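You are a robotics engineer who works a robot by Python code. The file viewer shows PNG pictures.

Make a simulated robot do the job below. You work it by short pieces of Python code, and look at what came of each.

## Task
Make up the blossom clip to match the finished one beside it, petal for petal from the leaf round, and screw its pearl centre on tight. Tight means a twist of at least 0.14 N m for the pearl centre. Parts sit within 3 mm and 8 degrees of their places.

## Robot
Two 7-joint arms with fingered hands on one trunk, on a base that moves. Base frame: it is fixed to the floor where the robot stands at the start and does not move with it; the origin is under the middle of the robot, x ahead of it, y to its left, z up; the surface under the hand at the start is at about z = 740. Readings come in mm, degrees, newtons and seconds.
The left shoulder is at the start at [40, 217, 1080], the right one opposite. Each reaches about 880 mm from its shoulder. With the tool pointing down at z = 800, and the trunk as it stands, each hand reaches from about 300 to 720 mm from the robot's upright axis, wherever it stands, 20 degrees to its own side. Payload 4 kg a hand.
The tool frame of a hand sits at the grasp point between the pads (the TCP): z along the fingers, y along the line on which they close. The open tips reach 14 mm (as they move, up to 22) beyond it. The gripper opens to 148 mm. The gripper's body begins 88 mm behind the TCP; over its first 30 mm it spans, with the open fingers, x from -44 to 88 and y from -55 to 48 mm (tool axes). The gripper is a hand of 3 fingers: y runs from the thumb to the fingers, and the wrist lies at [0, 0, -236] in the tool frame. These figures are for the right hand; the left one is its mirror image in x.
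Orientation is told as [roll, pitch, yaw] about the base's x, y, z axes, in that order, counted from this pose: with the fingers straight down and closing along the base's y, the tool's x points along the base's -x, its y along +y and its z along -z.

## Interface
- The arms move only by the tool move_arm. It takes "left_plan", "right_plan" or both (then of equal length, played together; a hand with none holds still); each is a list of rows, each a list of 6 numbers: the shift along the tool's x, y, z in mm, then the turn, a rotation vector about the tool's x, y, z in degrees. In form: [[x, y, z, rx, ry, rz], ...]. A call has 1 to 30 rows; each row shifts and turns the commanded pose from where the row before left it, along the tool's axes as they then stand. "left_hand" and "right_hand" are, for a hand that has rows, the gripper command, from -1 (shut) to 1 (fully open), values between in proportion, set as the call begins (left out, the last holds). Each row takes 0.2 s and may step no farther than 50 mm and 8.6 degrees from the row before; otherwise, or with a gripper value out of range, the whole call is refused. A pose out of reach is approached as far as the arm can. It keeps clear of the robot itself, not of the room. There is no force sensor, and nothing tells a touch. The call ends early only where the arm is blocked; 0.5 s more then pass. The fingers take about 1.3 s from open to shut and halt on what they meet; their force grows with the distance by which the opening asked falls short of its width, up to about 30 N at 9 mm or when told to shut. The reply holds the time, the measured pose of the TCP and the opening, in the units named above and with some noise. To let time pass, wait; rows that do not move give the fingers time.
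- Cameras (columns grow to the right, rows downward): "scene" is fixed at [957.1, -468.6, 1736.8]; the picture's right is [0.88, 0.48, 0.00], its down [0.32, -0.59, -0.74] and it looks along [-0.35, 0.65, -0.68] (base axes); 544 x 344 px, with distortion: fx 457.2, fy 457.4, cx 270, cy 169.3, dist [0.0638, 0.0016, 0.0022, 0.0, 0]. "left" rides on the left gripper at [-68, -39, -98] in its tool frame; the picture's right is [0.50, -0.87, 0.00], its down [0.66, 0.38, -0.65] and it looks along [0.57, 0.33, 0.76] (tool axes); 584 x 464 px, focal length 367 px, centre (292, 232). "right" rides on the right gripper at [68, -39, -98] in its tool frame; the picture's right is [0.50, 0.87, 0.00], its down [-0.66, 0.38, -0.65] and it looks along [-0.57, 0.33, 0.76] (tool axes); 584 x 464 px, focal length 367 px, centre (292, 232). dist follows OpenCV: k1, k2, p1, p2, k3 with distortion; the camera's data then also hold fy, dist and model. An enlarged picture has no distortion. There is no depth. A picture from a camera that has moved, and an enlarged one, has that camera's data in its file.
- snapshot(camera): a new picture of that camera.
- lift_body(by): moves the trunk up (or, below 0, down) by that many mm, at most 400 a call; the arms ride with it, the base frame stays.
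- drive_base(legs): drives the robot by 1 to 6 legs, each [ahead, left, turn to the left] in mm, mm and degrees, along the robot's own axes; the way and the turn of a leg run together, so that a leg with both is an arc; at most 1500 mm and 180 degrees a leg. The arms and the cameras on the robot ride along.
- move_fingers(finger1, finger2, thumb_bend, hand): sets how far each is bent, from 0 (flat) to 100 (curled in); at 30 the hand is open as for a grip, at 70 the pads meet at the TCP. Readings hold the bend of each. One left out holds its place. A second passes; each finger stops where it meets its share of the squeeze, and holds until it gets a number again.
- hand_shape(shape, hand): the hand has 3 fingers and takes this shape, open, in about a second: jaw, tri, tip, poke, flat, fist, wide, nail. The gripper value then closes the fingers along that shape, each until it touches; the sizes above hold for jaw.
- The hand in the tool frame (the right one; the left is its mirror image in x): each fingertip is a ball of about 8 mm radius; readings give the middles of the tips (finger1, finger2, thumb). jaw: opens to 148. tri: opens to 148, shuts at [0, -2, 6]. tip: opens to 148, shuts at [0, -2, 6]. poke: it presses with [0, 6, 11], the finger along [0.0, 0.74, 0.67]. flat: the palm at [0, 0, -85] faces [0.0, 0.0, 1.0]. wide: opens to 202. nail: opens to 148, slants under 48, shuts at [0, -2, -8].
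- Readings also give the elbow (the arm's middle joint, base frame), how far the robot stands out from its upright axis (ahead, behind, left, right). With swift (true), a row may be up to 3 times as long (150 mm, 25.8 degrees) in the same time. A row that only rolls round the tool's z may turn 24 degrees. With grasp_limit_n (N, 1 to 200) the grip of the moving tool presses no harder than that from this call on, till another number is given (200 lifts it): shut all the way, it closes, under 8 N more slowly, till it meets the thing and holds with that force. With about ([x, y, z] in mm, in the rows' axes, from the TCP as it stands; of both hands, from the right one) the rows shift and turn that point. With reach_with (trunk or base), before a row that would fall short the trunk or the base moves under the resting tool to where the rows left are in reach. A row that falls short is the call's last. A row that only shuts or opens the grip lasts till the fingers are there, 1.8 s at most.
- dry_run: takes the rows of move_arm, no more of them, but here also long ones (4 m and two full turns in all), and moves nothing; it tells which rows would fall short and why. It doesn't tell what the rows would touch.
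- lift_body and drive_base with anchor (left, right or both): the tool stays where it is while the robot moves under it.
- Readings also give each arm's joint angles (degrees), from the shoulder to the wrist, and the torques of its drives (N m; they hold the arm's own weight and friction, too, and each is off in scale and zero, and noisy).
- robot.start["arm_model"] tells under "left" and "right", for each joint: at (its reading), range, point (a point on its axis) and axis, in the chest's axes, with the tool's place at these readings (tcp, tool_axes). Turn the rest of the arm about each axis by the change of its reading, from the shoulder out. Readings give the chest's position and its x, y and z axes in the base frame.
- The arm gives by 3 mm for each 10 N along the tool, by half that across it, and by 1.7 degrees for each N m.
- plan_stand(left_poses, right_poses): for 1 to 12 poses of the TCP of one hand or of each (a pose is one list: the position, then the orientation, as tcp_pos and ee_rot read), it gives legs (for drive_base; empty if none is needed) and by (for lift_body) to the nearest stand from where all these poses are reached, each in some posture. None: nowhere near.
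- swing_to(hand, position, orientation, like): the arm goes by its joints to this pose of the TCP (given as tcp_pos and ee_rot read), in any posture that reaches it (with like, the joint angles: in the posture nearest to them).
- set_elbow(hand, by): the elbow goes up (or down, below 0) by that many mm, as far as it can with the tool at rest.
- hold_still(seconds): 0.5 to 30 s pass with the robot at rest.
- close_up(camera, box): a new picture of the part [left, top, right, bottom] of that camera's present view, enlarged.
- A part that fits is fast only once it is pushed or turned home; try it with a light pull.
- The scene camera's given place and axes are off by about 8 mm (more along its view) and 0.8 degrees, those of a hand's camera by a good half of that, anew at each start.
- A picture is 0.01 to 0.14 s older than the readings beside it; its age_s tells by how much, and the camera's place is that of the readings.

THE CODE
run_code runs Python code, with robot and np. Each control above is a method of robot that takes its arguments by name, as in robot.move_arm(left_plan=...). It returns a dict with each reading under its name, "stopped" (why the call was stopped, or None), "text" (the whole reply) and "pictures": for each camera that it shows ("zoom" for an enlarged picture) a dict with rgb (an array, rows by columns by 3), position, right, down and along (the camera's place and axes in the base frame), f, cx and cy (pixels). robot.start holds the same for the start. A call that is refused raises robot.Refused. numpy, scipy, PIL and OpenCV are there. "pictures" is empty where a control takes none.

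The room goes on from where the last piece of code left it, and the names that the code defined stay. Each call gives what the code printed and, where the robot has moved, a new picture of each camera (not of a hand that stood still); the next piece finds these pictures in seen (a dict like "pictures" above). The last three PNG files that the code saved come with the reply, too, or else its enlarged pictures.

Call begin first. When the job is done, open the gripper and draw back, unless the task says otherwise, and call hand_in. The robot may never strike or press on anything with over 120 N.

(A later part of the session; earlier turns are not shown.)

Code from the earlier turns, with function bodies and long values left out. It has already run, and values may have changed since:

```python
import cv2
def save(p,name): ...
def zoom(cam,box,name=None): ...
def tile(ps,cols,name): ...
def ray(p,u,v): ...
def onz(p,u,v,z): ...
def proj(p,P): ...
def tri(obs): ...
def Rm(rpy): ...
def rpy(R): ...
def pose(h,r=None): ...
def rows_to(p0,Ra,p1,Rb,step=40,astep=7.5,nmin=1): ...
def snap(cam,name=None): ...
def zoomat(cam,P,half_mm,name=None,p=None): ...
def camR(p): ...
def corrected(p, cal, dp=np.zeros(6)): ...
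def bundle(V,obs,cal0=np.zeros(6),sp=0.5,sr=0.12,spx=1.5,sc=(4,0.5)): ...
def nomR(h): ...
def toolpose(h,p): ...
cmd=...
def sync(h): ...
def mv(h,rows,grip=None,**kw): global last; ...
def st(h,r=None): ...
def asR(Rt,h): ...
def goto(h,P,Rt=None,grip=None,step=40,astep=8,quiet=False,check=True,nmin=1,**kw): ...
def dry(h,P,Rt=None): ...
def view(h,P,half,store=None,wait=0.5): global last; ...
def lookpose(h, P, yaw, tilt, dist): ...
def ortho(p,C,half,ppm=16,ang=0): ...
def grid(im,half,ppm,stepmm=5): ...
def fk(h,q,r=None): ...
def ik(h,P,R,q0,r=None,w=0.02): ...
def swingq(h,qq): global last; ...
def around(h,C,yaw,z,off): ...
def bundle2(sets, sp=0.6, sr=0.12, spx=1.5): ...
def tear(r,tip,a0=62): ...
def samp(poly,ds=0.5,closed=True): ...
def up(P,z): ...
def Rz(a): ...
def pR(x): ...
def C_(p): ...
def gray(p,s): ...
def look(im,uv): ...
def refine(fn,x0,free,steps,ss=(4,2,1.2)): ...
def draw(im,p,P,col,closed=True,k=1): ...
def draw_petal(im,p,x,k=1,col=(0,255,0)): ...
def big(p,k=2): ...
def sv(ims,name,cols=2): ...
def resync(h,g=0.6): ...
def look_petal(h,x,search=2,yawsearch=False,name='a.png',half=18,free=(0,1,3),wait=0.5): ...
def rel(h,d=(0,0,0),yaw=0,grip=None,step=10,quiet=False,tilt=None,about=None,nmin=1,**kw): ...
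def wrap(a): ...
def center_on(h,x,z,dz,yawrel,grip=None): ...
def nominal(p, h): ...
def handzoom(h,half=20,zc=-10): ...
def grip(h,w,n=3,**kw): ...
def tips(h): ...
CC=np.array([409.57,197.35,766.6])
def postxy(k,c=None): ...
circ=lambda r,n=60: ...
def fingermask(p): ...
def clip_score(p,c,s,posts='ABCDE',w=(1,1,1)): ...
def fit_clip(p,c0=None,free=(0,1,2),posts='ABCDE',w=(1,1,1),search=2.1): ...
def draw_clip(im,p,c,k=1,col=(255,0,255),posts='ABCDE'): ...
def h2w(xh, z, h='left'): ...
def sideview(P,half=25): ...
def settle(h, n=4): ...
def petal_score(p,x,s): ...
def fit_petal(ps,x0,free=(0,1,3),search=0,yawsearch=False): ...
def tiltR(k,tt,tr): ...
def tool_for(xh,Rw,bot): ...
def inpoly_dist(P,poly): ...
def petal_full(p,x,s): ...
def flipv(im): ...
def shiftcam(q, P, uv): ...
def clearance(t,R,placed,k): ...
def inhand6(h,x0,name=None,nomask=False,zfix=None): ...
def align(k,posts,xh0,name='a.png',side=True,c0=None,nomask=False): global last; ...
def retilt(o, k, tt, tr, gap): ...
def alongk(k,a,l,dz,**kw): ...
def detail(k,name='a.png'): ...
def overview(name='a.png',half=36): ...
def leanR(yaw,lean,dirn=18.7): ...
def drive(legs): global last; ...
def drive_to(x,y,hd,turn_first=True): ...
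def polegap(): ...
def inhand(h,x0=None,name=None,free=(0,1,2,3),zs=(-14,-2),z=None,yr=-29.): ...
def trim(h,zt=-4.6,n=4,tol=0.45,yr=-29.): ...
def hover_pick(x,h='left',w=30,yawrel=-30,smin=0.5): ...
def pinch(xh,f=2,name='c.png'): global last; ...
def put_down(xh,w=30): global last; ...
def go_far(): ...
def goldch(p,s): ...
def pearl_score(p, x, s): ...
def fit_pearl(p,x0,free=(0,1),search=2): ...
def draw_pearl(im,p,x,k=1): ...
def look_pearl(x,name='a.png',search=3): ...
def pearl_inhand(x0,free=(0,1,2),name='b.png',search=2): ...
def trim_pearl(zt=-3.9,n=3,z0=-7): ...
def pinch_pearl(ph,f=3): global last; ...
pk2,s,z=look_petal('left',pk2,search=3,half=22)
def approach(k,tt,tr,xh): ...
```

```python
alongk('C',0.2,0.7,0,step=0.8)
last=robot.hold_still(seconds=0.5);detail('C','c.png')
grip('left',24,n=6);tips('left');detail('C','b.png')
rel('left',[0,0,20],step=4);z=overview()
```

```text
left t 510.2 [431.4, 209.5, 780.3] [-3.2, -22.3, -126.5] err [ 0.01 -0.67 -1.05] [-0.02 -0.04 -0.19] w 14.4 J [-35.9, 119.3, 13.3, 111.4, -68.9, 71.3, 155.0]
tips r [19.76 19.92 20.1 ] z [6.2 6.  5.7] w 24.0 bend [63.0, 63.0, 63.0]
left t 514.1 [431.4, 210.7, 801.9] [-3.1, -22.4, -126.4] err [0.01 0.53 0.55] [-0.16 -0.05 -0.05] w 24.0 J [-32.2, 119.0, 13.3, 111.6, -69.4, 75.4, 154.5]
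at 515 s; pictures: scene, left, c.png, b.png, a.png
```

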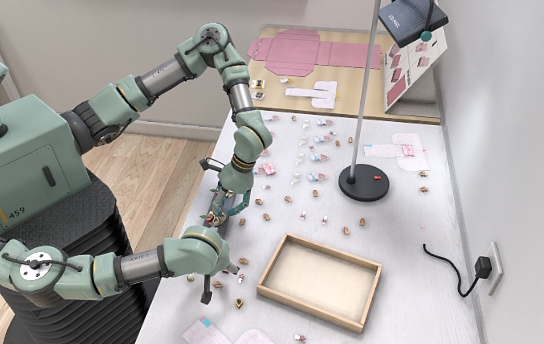

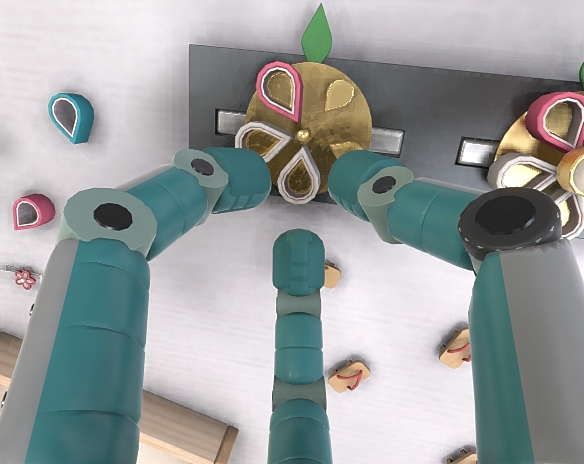

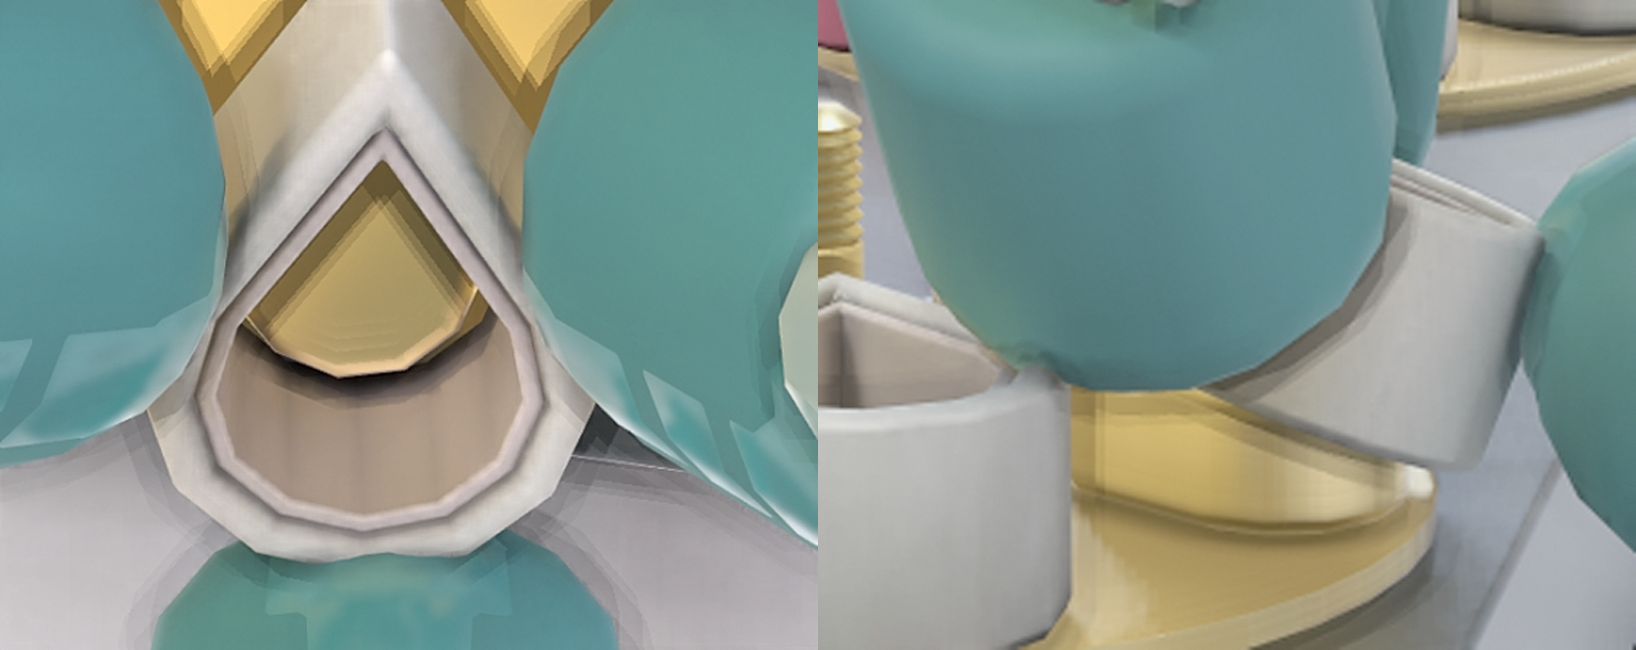

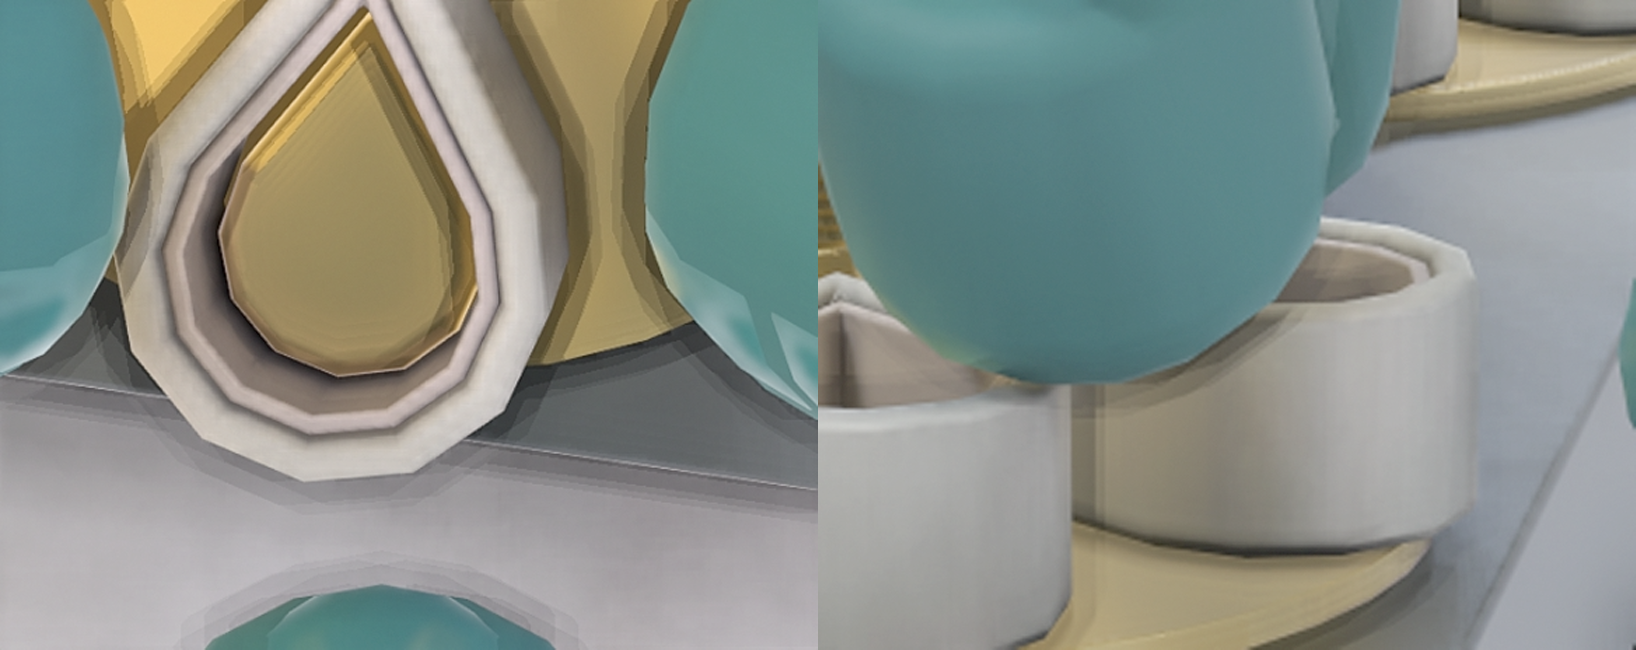

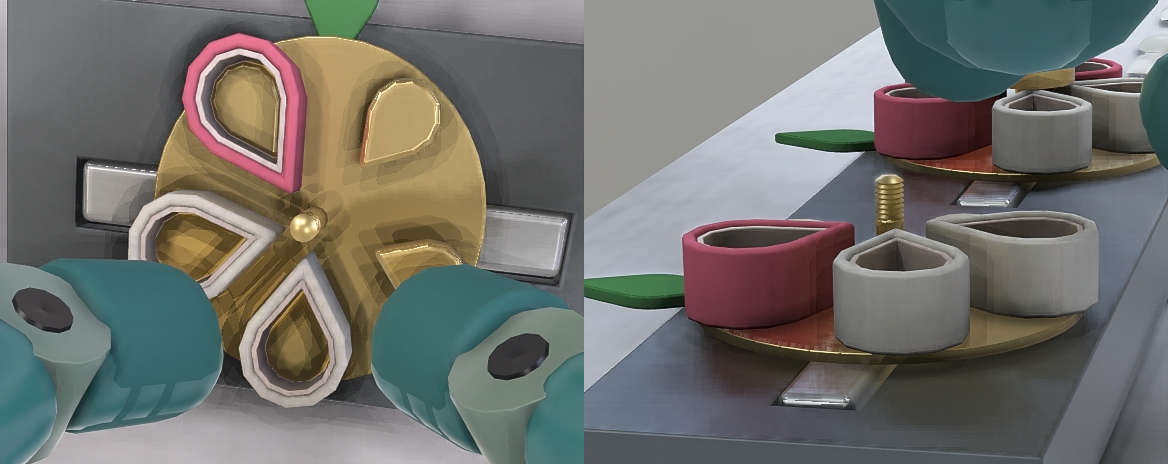

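```python
goto('right',cmd['right'][0]+[-30,-60,60]);goto('right',[340,-250,930],[0,0,75],-0.5)
goto('left',cmd['left'][0]+[0,0,40]);goto('left',[450,170,850],[0,0,140]);goto('left',[510,85,840],[0,0,10])
pk2=hover_pick(pk2,w=28);xh=trim('left',zt=-4.6);xh=pinch(xh)
rel('left',[0,0,70],step=12)
xh,z=inhand6('left',xh,zfix=-4.7,name='b.png');ZF=-4.7
t,R=tool_for(xh,tiltR('D',18,10),postxy('D')[:3])
for dz in (40,0): print(dry('left',t+[0,0,dz],R))
print(clearance(t,R,'ABC','D'))
```

```text
right t 515.7 [477.2, -7.6, 872.5] [17.9, -28.1, 83.2] err [-0.81 -2.3   1.35] [-0.05 -0.07 -0.3 ] w 51.6 J [90.3, -3.0, -75.4, 64.1, -100.9, 107.8, 22.1]
right t 517.8 [338.9, -250.0, 931.9] [0.0, -0.2, 75.0] err [-1.1  0.   1.9] [ 0.19 -0.05  0.  ] w 36.4 J [108.6, 31.2, -80.9, 116.8, -109.6, 122.6, 46.0]
left t 518.5 [432.1, 209.2, 840.6] [-3.1, -22.3, -126.3] err [ 0.71 -0.97 -0.75] [-0.08 -0.11  0.05] w 24.0 J [-26.4, 120.6, 12.6, 110.4, -67.7, 81.5, 151.9]
left t 521.4 [450.3, 170.0, 847.4] [0.2, 0.2, 140.1] err [ 0.3  0.  -2.6] [-0.28 -0.02  0.1 ] w 24.0 J [-30.0, 129.3, 24.6, 123.4, -86.9, 74.2, 91.0]
left t 525.3 [510.2, 83.9, 840.1] [0.1, -0.2, 10.1] err [ 0.2 -1.1  0.1] [ 0.13 -0.18  0.1 ] w 24.0 J [-45.7, 141.4, 38.0, 109.3, -82.9, 73.6, -37.0]
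left t 526.1 [514.6, 78.0, 798.5] [0.1, 0.0, 8.9] err [ 0.35 -0.3  -1.8 ] [ 0.1   0.02 -0.05] w 27.5 J [-51.1, 142.6, 37.3, 109.1, -85.0, 68.1, -33.7]
petal [513.63  77.27 750.3  -20.98] score 1.3 rel [  0.43  -1.21 -47.3 ] tool [513.2   78.48 797.6 ] in tool [-0.32 -1.35 47.3 ] yaw rel -30.03
left t 527.6 [515.3, 74.9, 773.9] [0.1, -0.1, 8.9] err [ 0.63 -2.19 -1.1 ] [ 0.11 -0.08 -0.02] w 27.7 J [-54.9, 142.5, 38.1, 109.2, -87.9, 66.1, -30.8]
petal [515.02  78.68 750.3  -21.13] score 1.32 rel [  0.24   1.39 -22.76] tool [514.78  77.29 773.06] in tool [-0.44  1.28 22.76] yaw rel -30.09
left t 529.0 [516.0, 78.1, 759.1] [0.1, 0.0, 9.0] err [ 1.09 -0.38 -2.64] [0.1  0.02 0.17] w 27.7 J [-56.5, 142.5, 37.5, 109.0, -88.9, 64.3, -29.7]
in hand [  0.26  -1.21  -6.61 -30.15] 1.41 w 27.7
in hand [  0.59  -1.53  -4.82 -30.06] 1.41 w 27.7
in hand [  0.4   -0.95  -4.59 -30.18] 1.4 w 27.7
tips r [14.87 15.62 14.73] z [5.7 7.7 6.1] w 11.9 bend [66.0, 66.0, 66.0]
in hand [  1.18  -0.04  -4.41 -30.38] 1.2 w 11.9
in hand [  1.38  -0.27  -4.1  -30.06] 1.17 w 11.9
in hand [  1.04  -0.24  -4.55 -31.17] 1.08 w 12.9
tips r [14.87 14.89 14.73] z [5.7 7.  6.1] w 12.9 bend [66.0, 66.0, 66.0]
left t 537.8 [515.5, 75.6, 833.5] [0.1, -0.1, 8.9] err [ 0.14 -1.14 -1.34] [ 0.11 -0.08  0.07] w 12.9 J [-47.6, 142.9, 38.5, 107.9, -82.5, 72.6, -37.4]
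in hand [  0.79   0.18  -4.7  -30.15   2.97  -0.74] 1.43 w 12.9
every row is in reach
every row is in reach
[('C', 0.4), ('holder', 3.3), ('E', 2.4)]
at 538 s; pictures: scene, right, left, a.png, c.png, b.png
```

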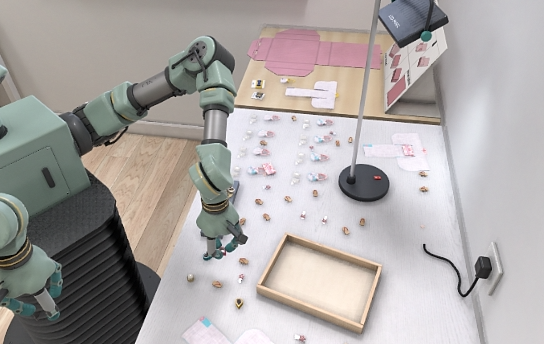

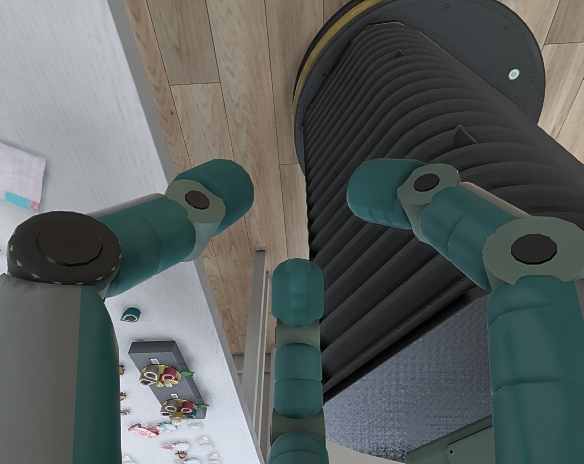

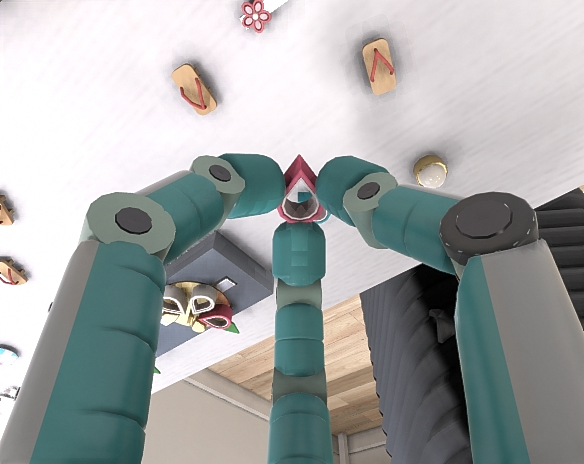

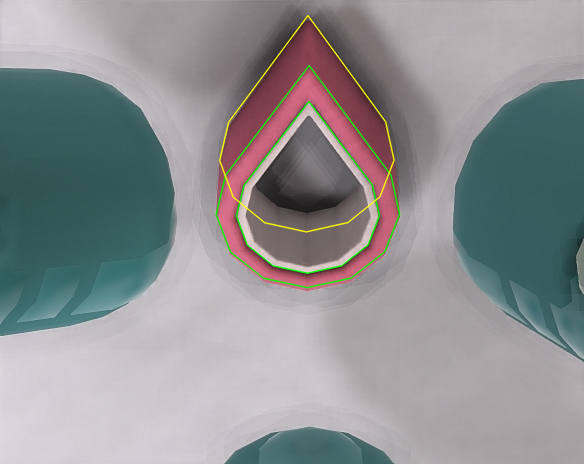

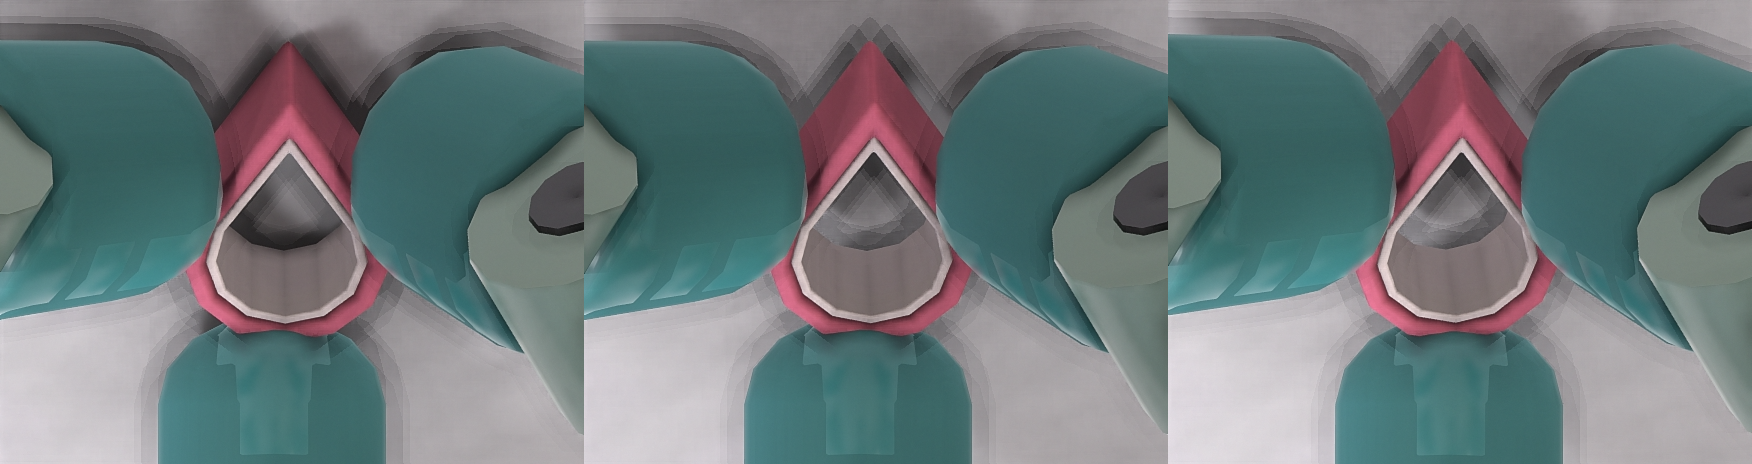

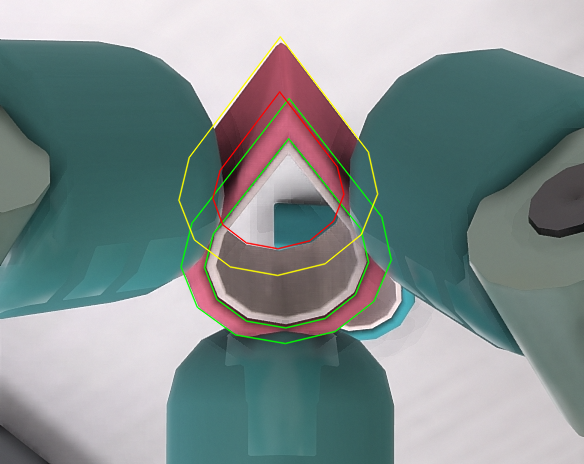

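```python
approach('D',20,11,xh)
o=align('D','E',xh,side=False)
def detail1(name='b.png'):
    z=handzoom('left',15,-9);a=z['rgb'].astype(float);a=(255*(a/255)**0.8).astype(np.uint8)
    sv([cv2.resize(a,None,fx=1.5,fy=1.5,interpolation=cv2.INTER_CUBIC)],name)
zoom('scene',[170,170,270,240],'c.png')
```

```text
left t 540.3 [406.4, 225.5, 823.3] [-3.6, -22.5, -59.5] err [ 0.15  2.47 -1.86] [-0.4  -0.15 -0.27] w 12.8 J [-10.3, 75.2, 30.2, 132.9, -118.7, 112.3, -132.2]
left t 541.4 [407.8, 225.6, 802.8] [-3.7, -22.4, -59.3] err [1.55 2.57 0.64] [-0.36 -0.02 -0.11] w 12.8 J [-11.9, 73.9, 28.0, 132.8, -120.6, 109.7, -132.1]
left t 542.3 [407.1, 222.2, 789.1] [-3.8, -21.9, -59.3] err [ 0.85 -0.83 -1.06] [ 0.02  0.31 -0.14] w 12.8 J [-12.6, 73.3, 26.2, 133.2, -121.8, 108.4, -131.5]
in hand [  0.89   0.58  -4.7  -31.67   1.83   0.57] 1.33 w 12.8
clip [407.95 199.17 768.93  18.5 ] 0.22 | post - petal bottom [-1.23  2.21 -6.64] (along tip, left) [-2.22 -1.21] yaw 3.52 tilt(tr,-tt) [  8.57 -19.32]
at 543 s; pictures: scene, left, a.png, c.png
```

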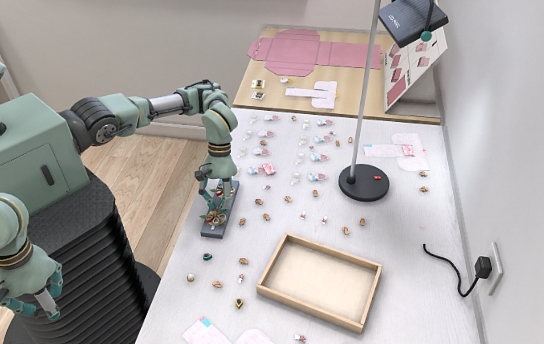

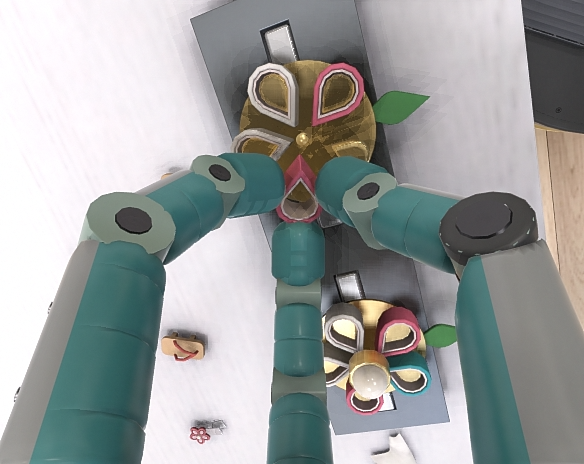

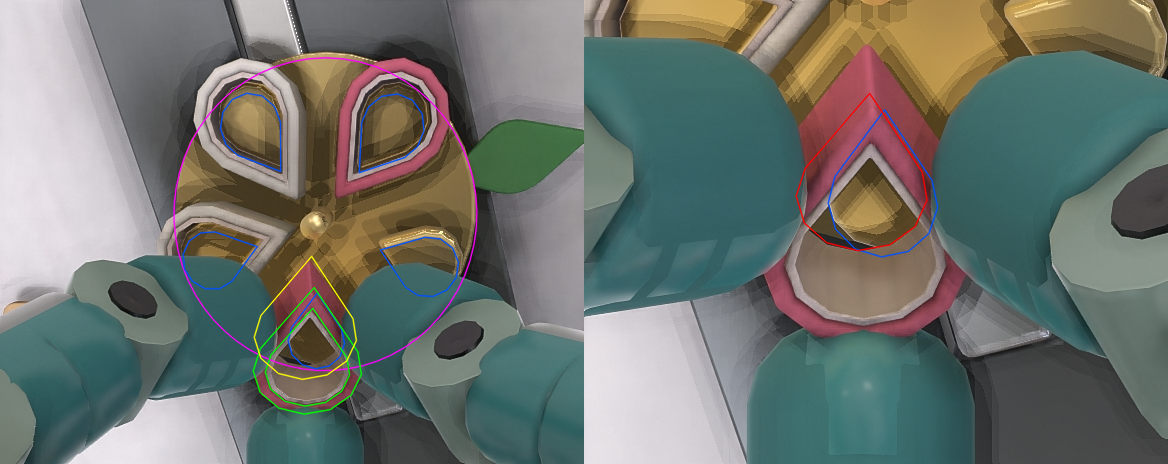

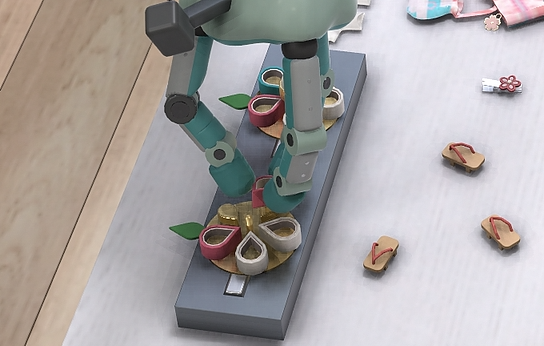

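```python
PLACED='ABC';_cs=clip_score
def clip_score(p,c,s,posts='ABCDE',w=(1,1,1)):
    sc=_cs(p,c,s,posts,w)
    for k in PLACED:
        x=postxy(k,c);x[2]+=ZTOP;sc+=0.35*petal_score(p,x,s)
    return sc
ZTOP=4.7
q=o['q']
for k in 'AB':
    x=postxy(k);x[2]+=ZTOP;print(k,x,fit_petal(q,x,search=3),fit_petal(q,x,search=3,free=(0,1,2,3)))
print(fit_clip(q,posts='ABCE',free=(0,1,2),search=2.8),fit_clip(q,posts='ABCE',free=(0,1),search=2.8))
o=align('D','ABCE',xh,side=False)
```

```text
A [397.96 181.07 771.3   54.5 ] (array([396.12, 181.55, 771.3 ,  54.38]), np.float64(1.4639792561107883)) (array([396.1 , 181.57, 773.68,  54.55]), np.float64(1.5390760399667167))
B [421.47 181.27 771.3  126.5 ] (array([420.14, 181.76, 771.3 , 124.76]), np.float64(1.3873783157514485)) (array([420.11, 181.76, 771.49, 124.76]), np.float64(1.3878299339453068))
(array([407.74, 197.85, 769.07,  18.5 ]), np.float64(1.3485598952916813)) (array([408.44, 198.  , 766.6 ,  18.5 ]), np.float64(0.887187796930559))
in hand [  0.88   0.58  -4.7  -31.42   1.67   0.62] 1.32 w 12.8
clip [407.73 197.84 769.06  18.5 ] 1.36 | post - petal bottom [-1.44  0.87 -6.61] (along tip, left) [-0.88 -1.43] yaw 3.28 tilt(tr,-tt) [  8.42 -19.35]
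at 543 s; pictures: scene, a.png
```

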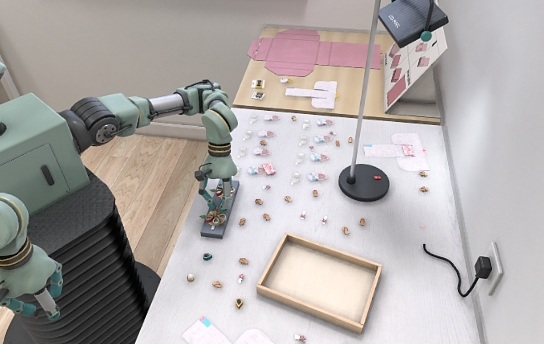

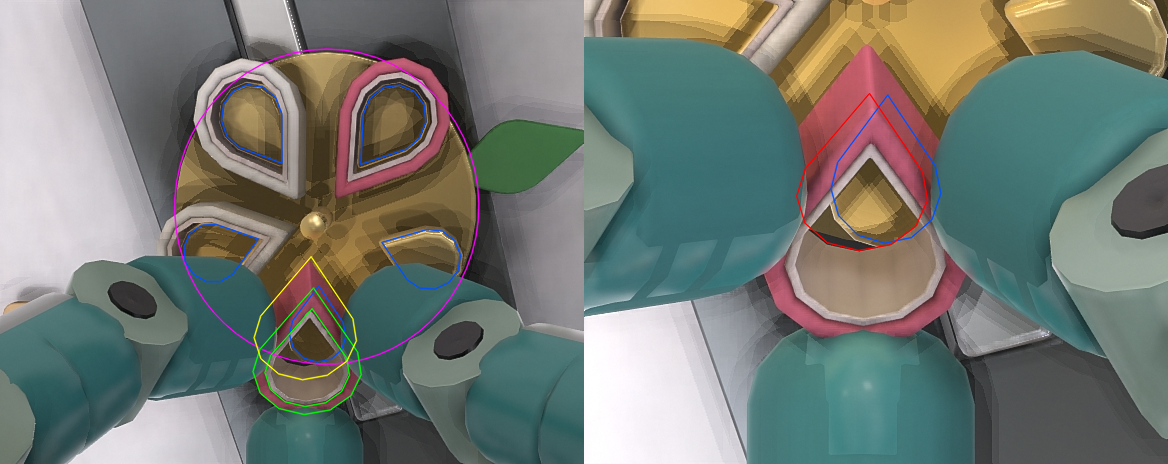

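```python
alongk('D',-1.6,-1.4,-3.5,yaw=3.0,step=1.5,about=[0,0,15])
o=align('D','ABCE',o['xh'],side=False);detail1()
```

```text
left t 544.3 [404.8, 224.9, 787.4] [-3.5, -21.8, -56.2] err [0.23 0.39 0.74] [0.24 0.14 0.07] w 12.7 J [-14.4, 71.7, 28.3, 134.7, -124.4, 109.4, -128.7]
in hand [  1.03   0.6   -4.7  -31.28   1.93   3.23] 1.43 w 12.4
clip [406.94 198.39 768.82  18.5 ] 1.58 | post - petal bottom [ 0.49 -2.05 -2.44] (along tip, left) [2.05 0.47] yaw -0.45 tilt(tr,-tt) [  8.63 -16.42]
at 545 s; pictures: scene, left, a.png, b.png
```

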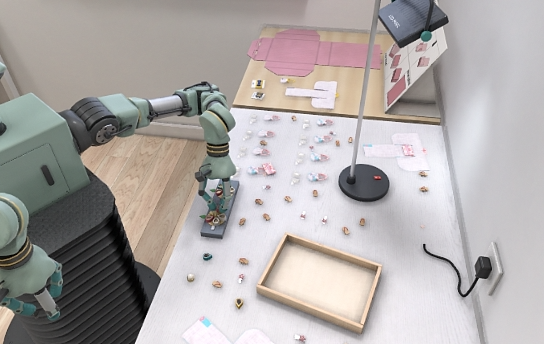

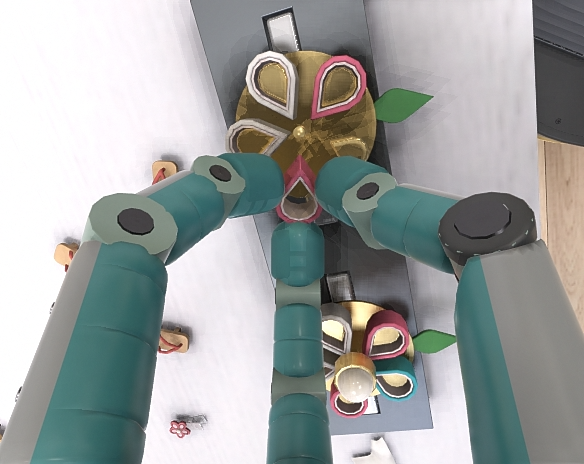

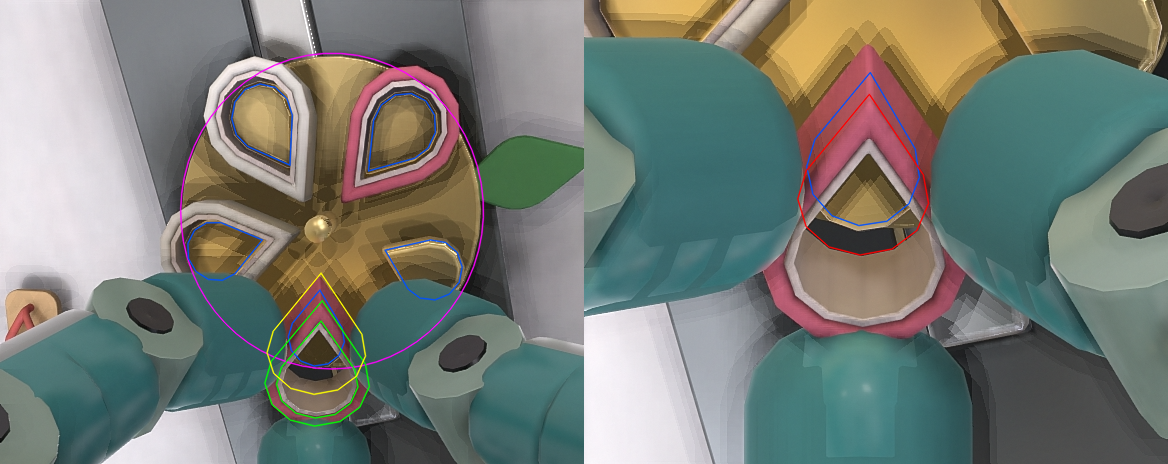

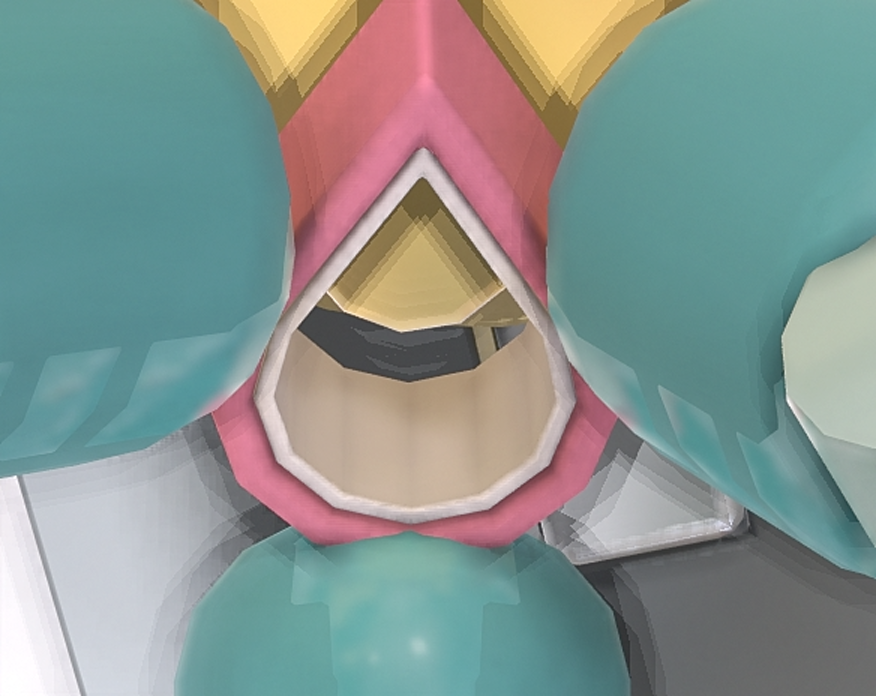

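```python
alongk('D',1.0,0.4,-2.0,step=0.8)
o=align('D','ABCE',o['xh'],side=False);detail1();tips('left')
```

```text
left t 545.6 [406.0, 223.5, 785.1] [-3.5, -21.8, -56.2] err [ 1.03 -0.01  0.44] [0.24 0.14 0.07] w 12.4 J [-13.8, 72.0, 27.2, 134.7, -124.4, 108.8, -128.1]
in hand [  1.02   0.6   -4.7  -30.88   1.18   2.82] 1.39 w 12.4
clip [407.27 197.41 769.77  18.5 ] 1.53 | post - petal bottom [-0.06  0.04 -1.46] (along tip, left) [-0.04 -0.06] yaw -0.78 tilt(tr,-tt) [  8.17 -17.23]
tips r [15.47 15.39 14.73] z [7.1 6.6 6.1] w 12.4 bend [66.0, 66.0, 66.0]
at 546 s; pictures: scene, a.png, b.png
```

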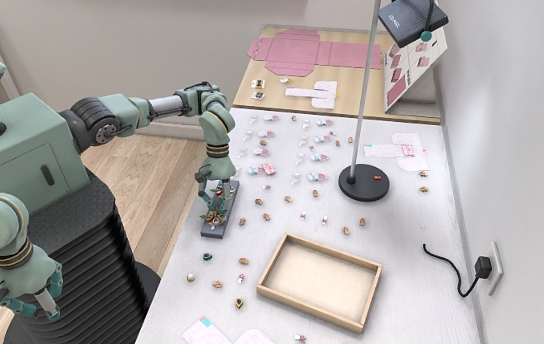

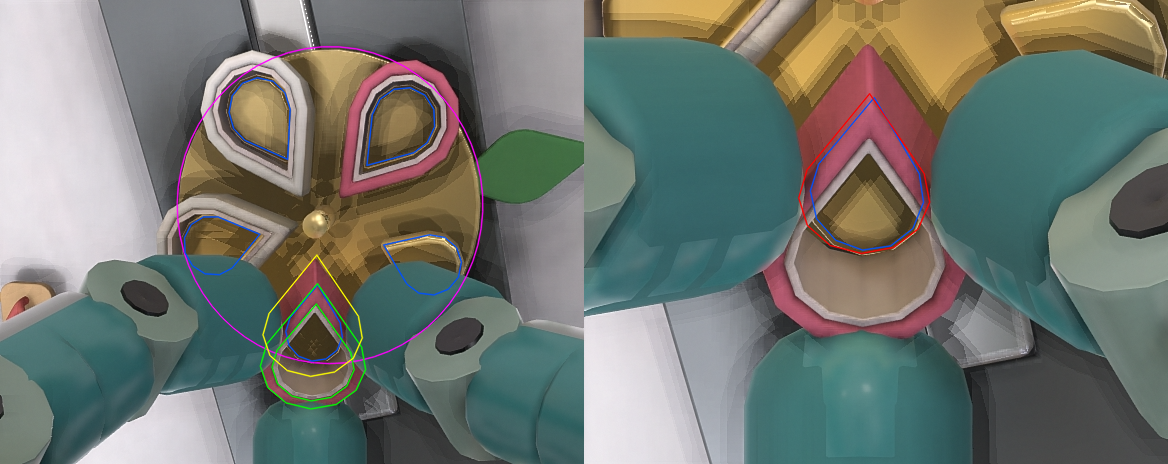

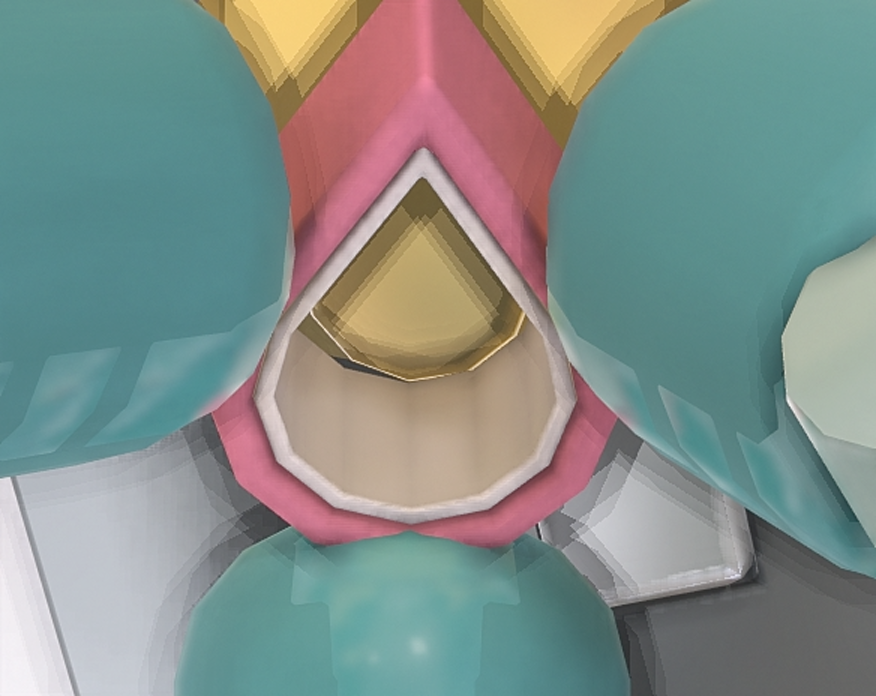

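```python
alongk('D',-1.1,-0.3,-2.0,step=0.8)
o=align('D','ABCE',o['xh'],side=False);detail1();tips('left')
```

```text
left t 547.2 [405.1, 223.7, 781.3] [-3.6, -21.7, -56.2] err [ 0.44 -0.91 -1.36] [0.27 0.27 0.03] w 12.7 J [-14.5, 71.5, 27.6, 134.8, -124.8, 108.7, -128.4]
in hand [  0.82   0.62  -4.7  -31.25   2.45   0.56] 1.32 w 12.7
clip [408.29 197.63 770.18  18.5 ] 1.6 | post - petal bottom [ 0.57 -0.97  1.65] (along tip, left) [0.97 0.56] yaw -0.14 tilt(tr,-tt) [ 10.48 -18.47]
tips r [14.81 15.39 14.73] z [5.8 6.6 6.1] w 12.7 bend [66.0, 66.0, 66.0]
at 548 s; pictures: scene, left, a.png, b.png
```

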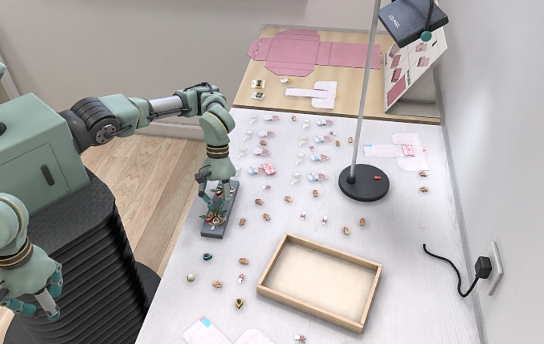

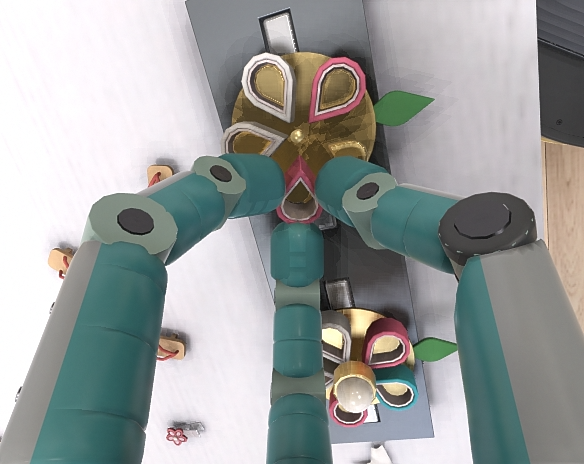

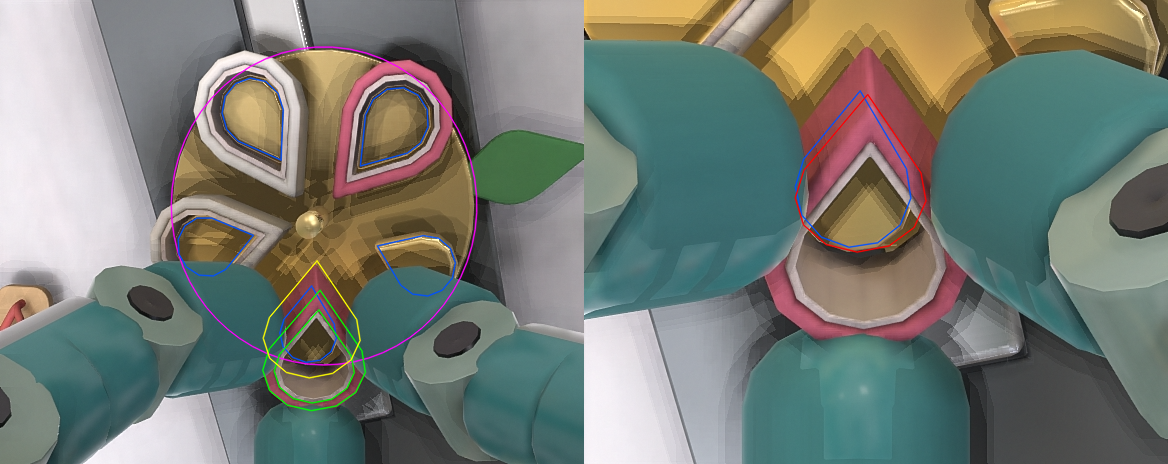

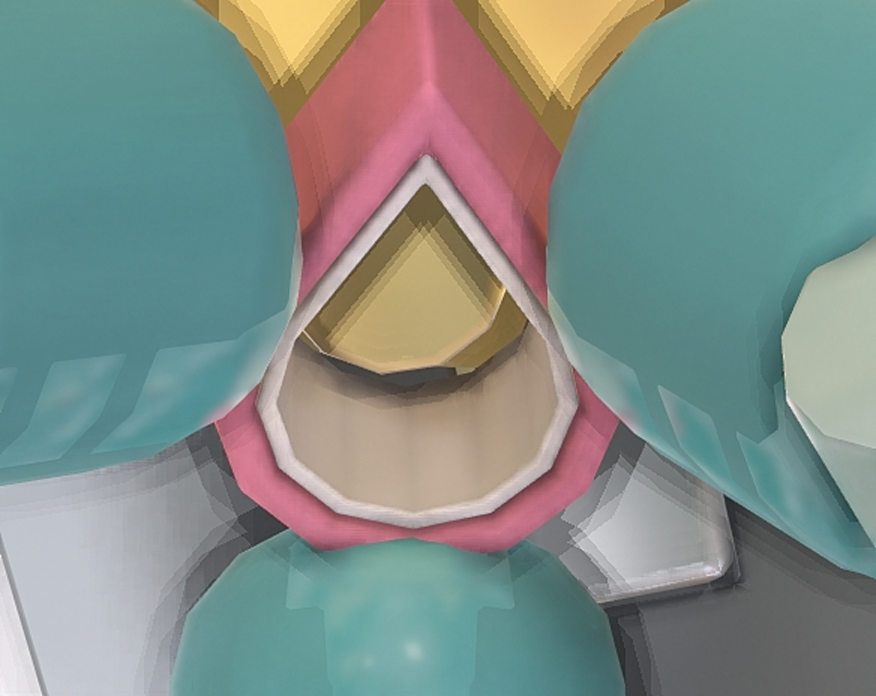

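```python
alongk('D',0.8,1.0,-0.6,step=0.8)
o=align('D','ABCE',o['xh'],side=False);detail1();tips('left')
```

```text
left t 548.6 [406.2, 222.9, 781.6] [-3.5, -21.8, -56.1] err [ 0.53 -0.91 -0.46] [0.24 0.14 0.17] w 12.7 J [-13.9, 71.8, 26.7, 134.6, -124.7, 108.2, -128.0]
in hand [  0.7    0.59  -4.7  -30.67   2.52   3.44] 1.29 w 12.6
clip [408.57 196.87 769.79  18.5 ] 1.55 | post - petal bottom [-0.23 -0.96  2.43] (along tip, left) [ 0.96 -0.24] yaw -1.16 tilt(tr,-tt) [  9.1 -15.9]
tips r [14.81 15.39 14.73] z [5.8 6.6 6.1] w 12.6 bend [66.0, 66.0, 66.0]
at 549 s; pictures: scene, a.png, b.png
```

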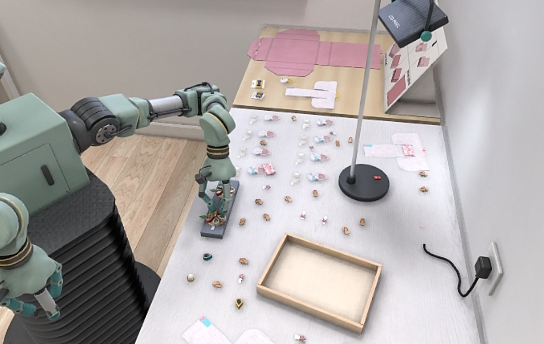

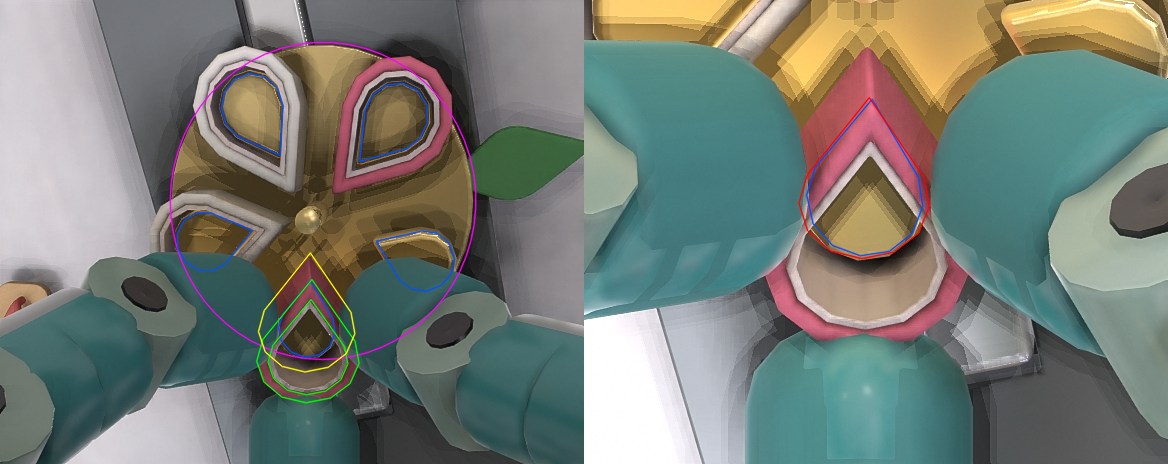

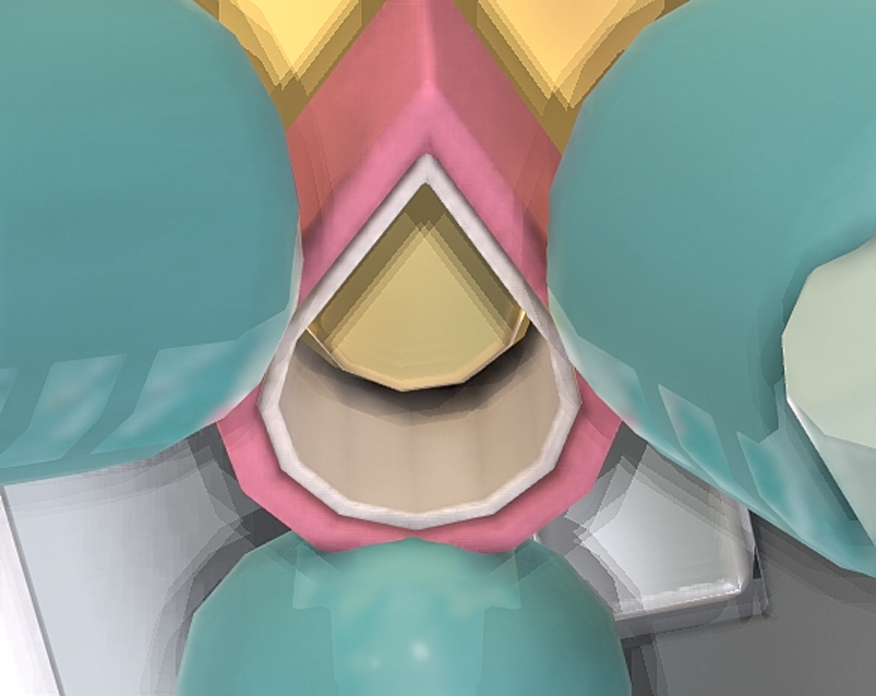

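```python
grip('left',24,n=6);tips('left');detail1()
rel('left',[0,0,25],step=4);z=C_(view('left',CC,36));save(z,'a.png')
zoom('scene',[195,180,245,235],'c.png')
```

```text
tips r [19.16 19.89 20.21] z [5.8 6.4 6.4] w 23.1 bend [63.0, 64.0, 64.0]
left t 552.9 [406.4, 221.3, 806.1] [-3.7, -21.8, -56.0] err [ 0.73 -2.51 -0.96] [0.14 0.29 0.19] w 23.1 J [-11.6, 74.4, 28.2, 134.5, -121.4, 109.9, -127.1]
at 553 s; pictures: scene, left, b.png, a.png, c.png
```

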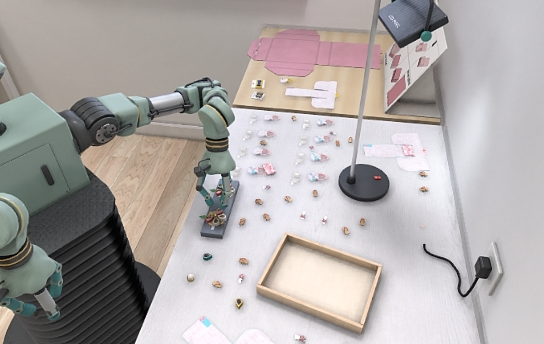

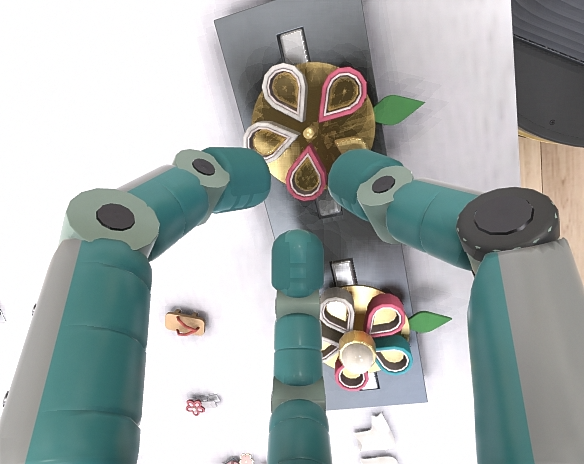

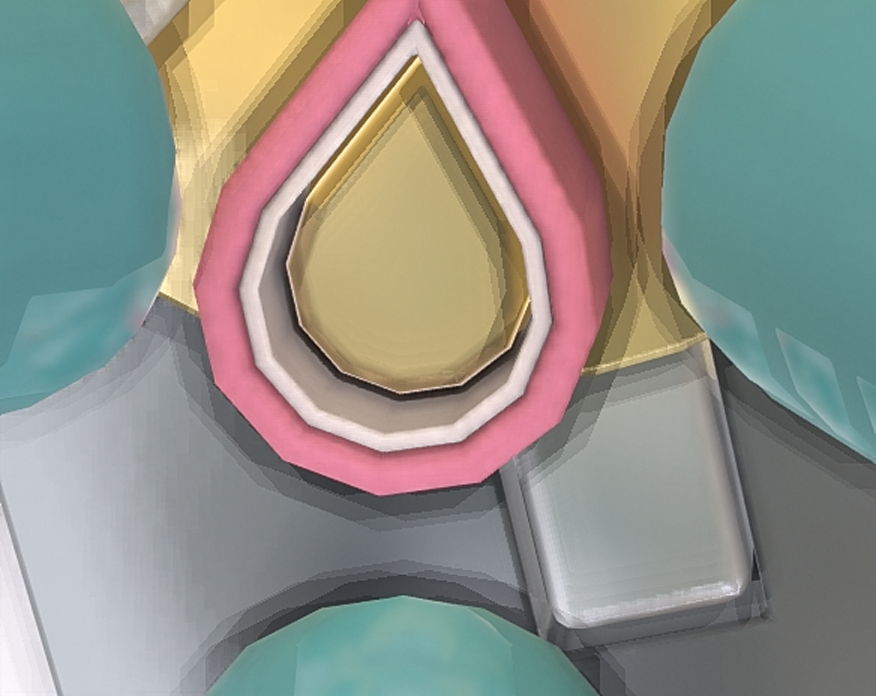

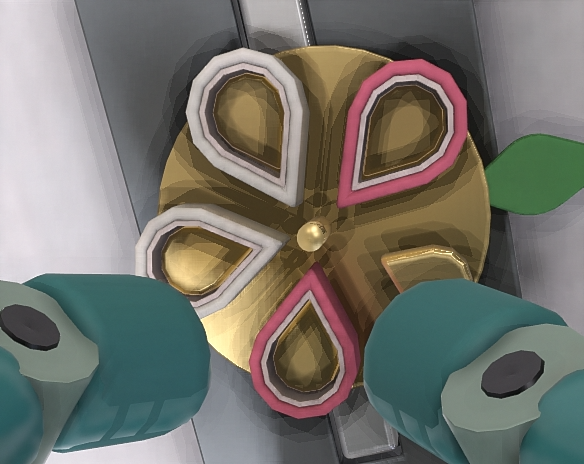

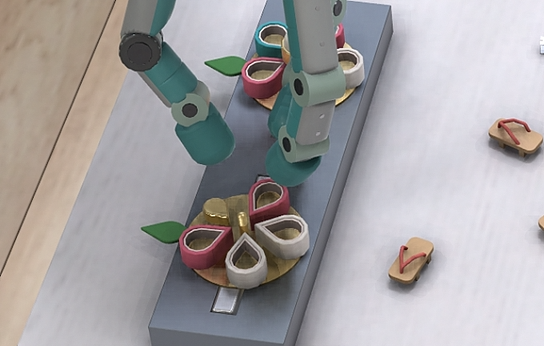

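```python
PLACED='ABCD'
goto('left',cmd['left'][0]+[0,0,40]);goto('left',[430,150,850],[0,0,0])
last=robot.drive_base(legs=[[-110,0,0]],anchor='left');sync('left');sync('right');print(last['robot x, y, heading'],last['stopped'],last['left_elbow']);st('left')
xh0=np.array([0.6,0.5,-4.7,-30,0,0])
for tt in (20,24,27,30,33):
    Rw=tiltR('E',tt,0);t,R=tool_for(xh0,Rw,postxy('E')[:3]);print(tt,clearance(t,R,'ABCD','E'),(up(tear(5.8,10.3),0)@Rw.T)[:6,2].round(1),dry('left',t,R)[:100])
for d in (225,235,245):
    P,Rr=lookpose('right',postxy('E')[:3],d-180-30,-33,290);print(d,P,dry('right',P,Rr)[:150])
```

```text
left t 554.1 [403.5, 221.7, 846.9] [-3.5, -21.7, -56.2] err [-2.17 -2.11 -0.16] [0.32 0.19 0.07] w 23.1 J [-8.3, 78.3, 31.5, 134.1, -116.4, 113.1, -126.3]
left t 556.3 [429.8, 146.8, 848.5] [0.2, 0.2, 0.2] err [-0.2 -3.2 -1.5] [0.2 0.2 0.2] w 23.2 J [-33.7, 128.8, 31.3, 127.9, -90.4, 76.4, -41.5]
[-110.3, -16.6, -15.1] None [257.7, 346.3, 1191.0]
left t 559.2 [433.8, 150.0, 847.8] [0.2, 0.1, 0.2] err [0. 0. 0.] [0. 0. 0.] w 23.2 J [-46.1, 138.2, 36.5, 103.4, -83.8, 77.4, -56.2]
20 [('D', -1.2), ('holder', 3.3), ('A', -1.6)] [ 3.5  0.9 -0.1 -1.  -1.7 -2. ] every row is in reach
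24 [('D', -0.7), ('holder', 2.1), ('A', -1.1)] [ 4.2  1.1 -0.1 -1.2 -2.1 -2.4] every row is in reach
27 [('D', -0.2), ('holder', 1.1), ('A', -0.7)] [ 4.7  1.2 -0.1 -1.4 -2.3 -2.6] every row is in reach
30 [('D', 0.2), ('holder', 0.2), ('A', -0.3)] [ 5.1  1.4 -0.1 -1.5 -2.5 -2.9] every row is in reach
33 [('D', 0.6), ('holder', -0.7), ('A', 0.1)] [ 5.6  1.5 -0.1 -1.6 -2.7 -3.2] every row is in reach
225 [278.03  90.58 808.35] every row is in reach
235 [299.33  72.77 808.35] every row is in reach
245 [323.39  58.92 808.35] every row is in reach
at 559 s; pictures: scene, right, left
```

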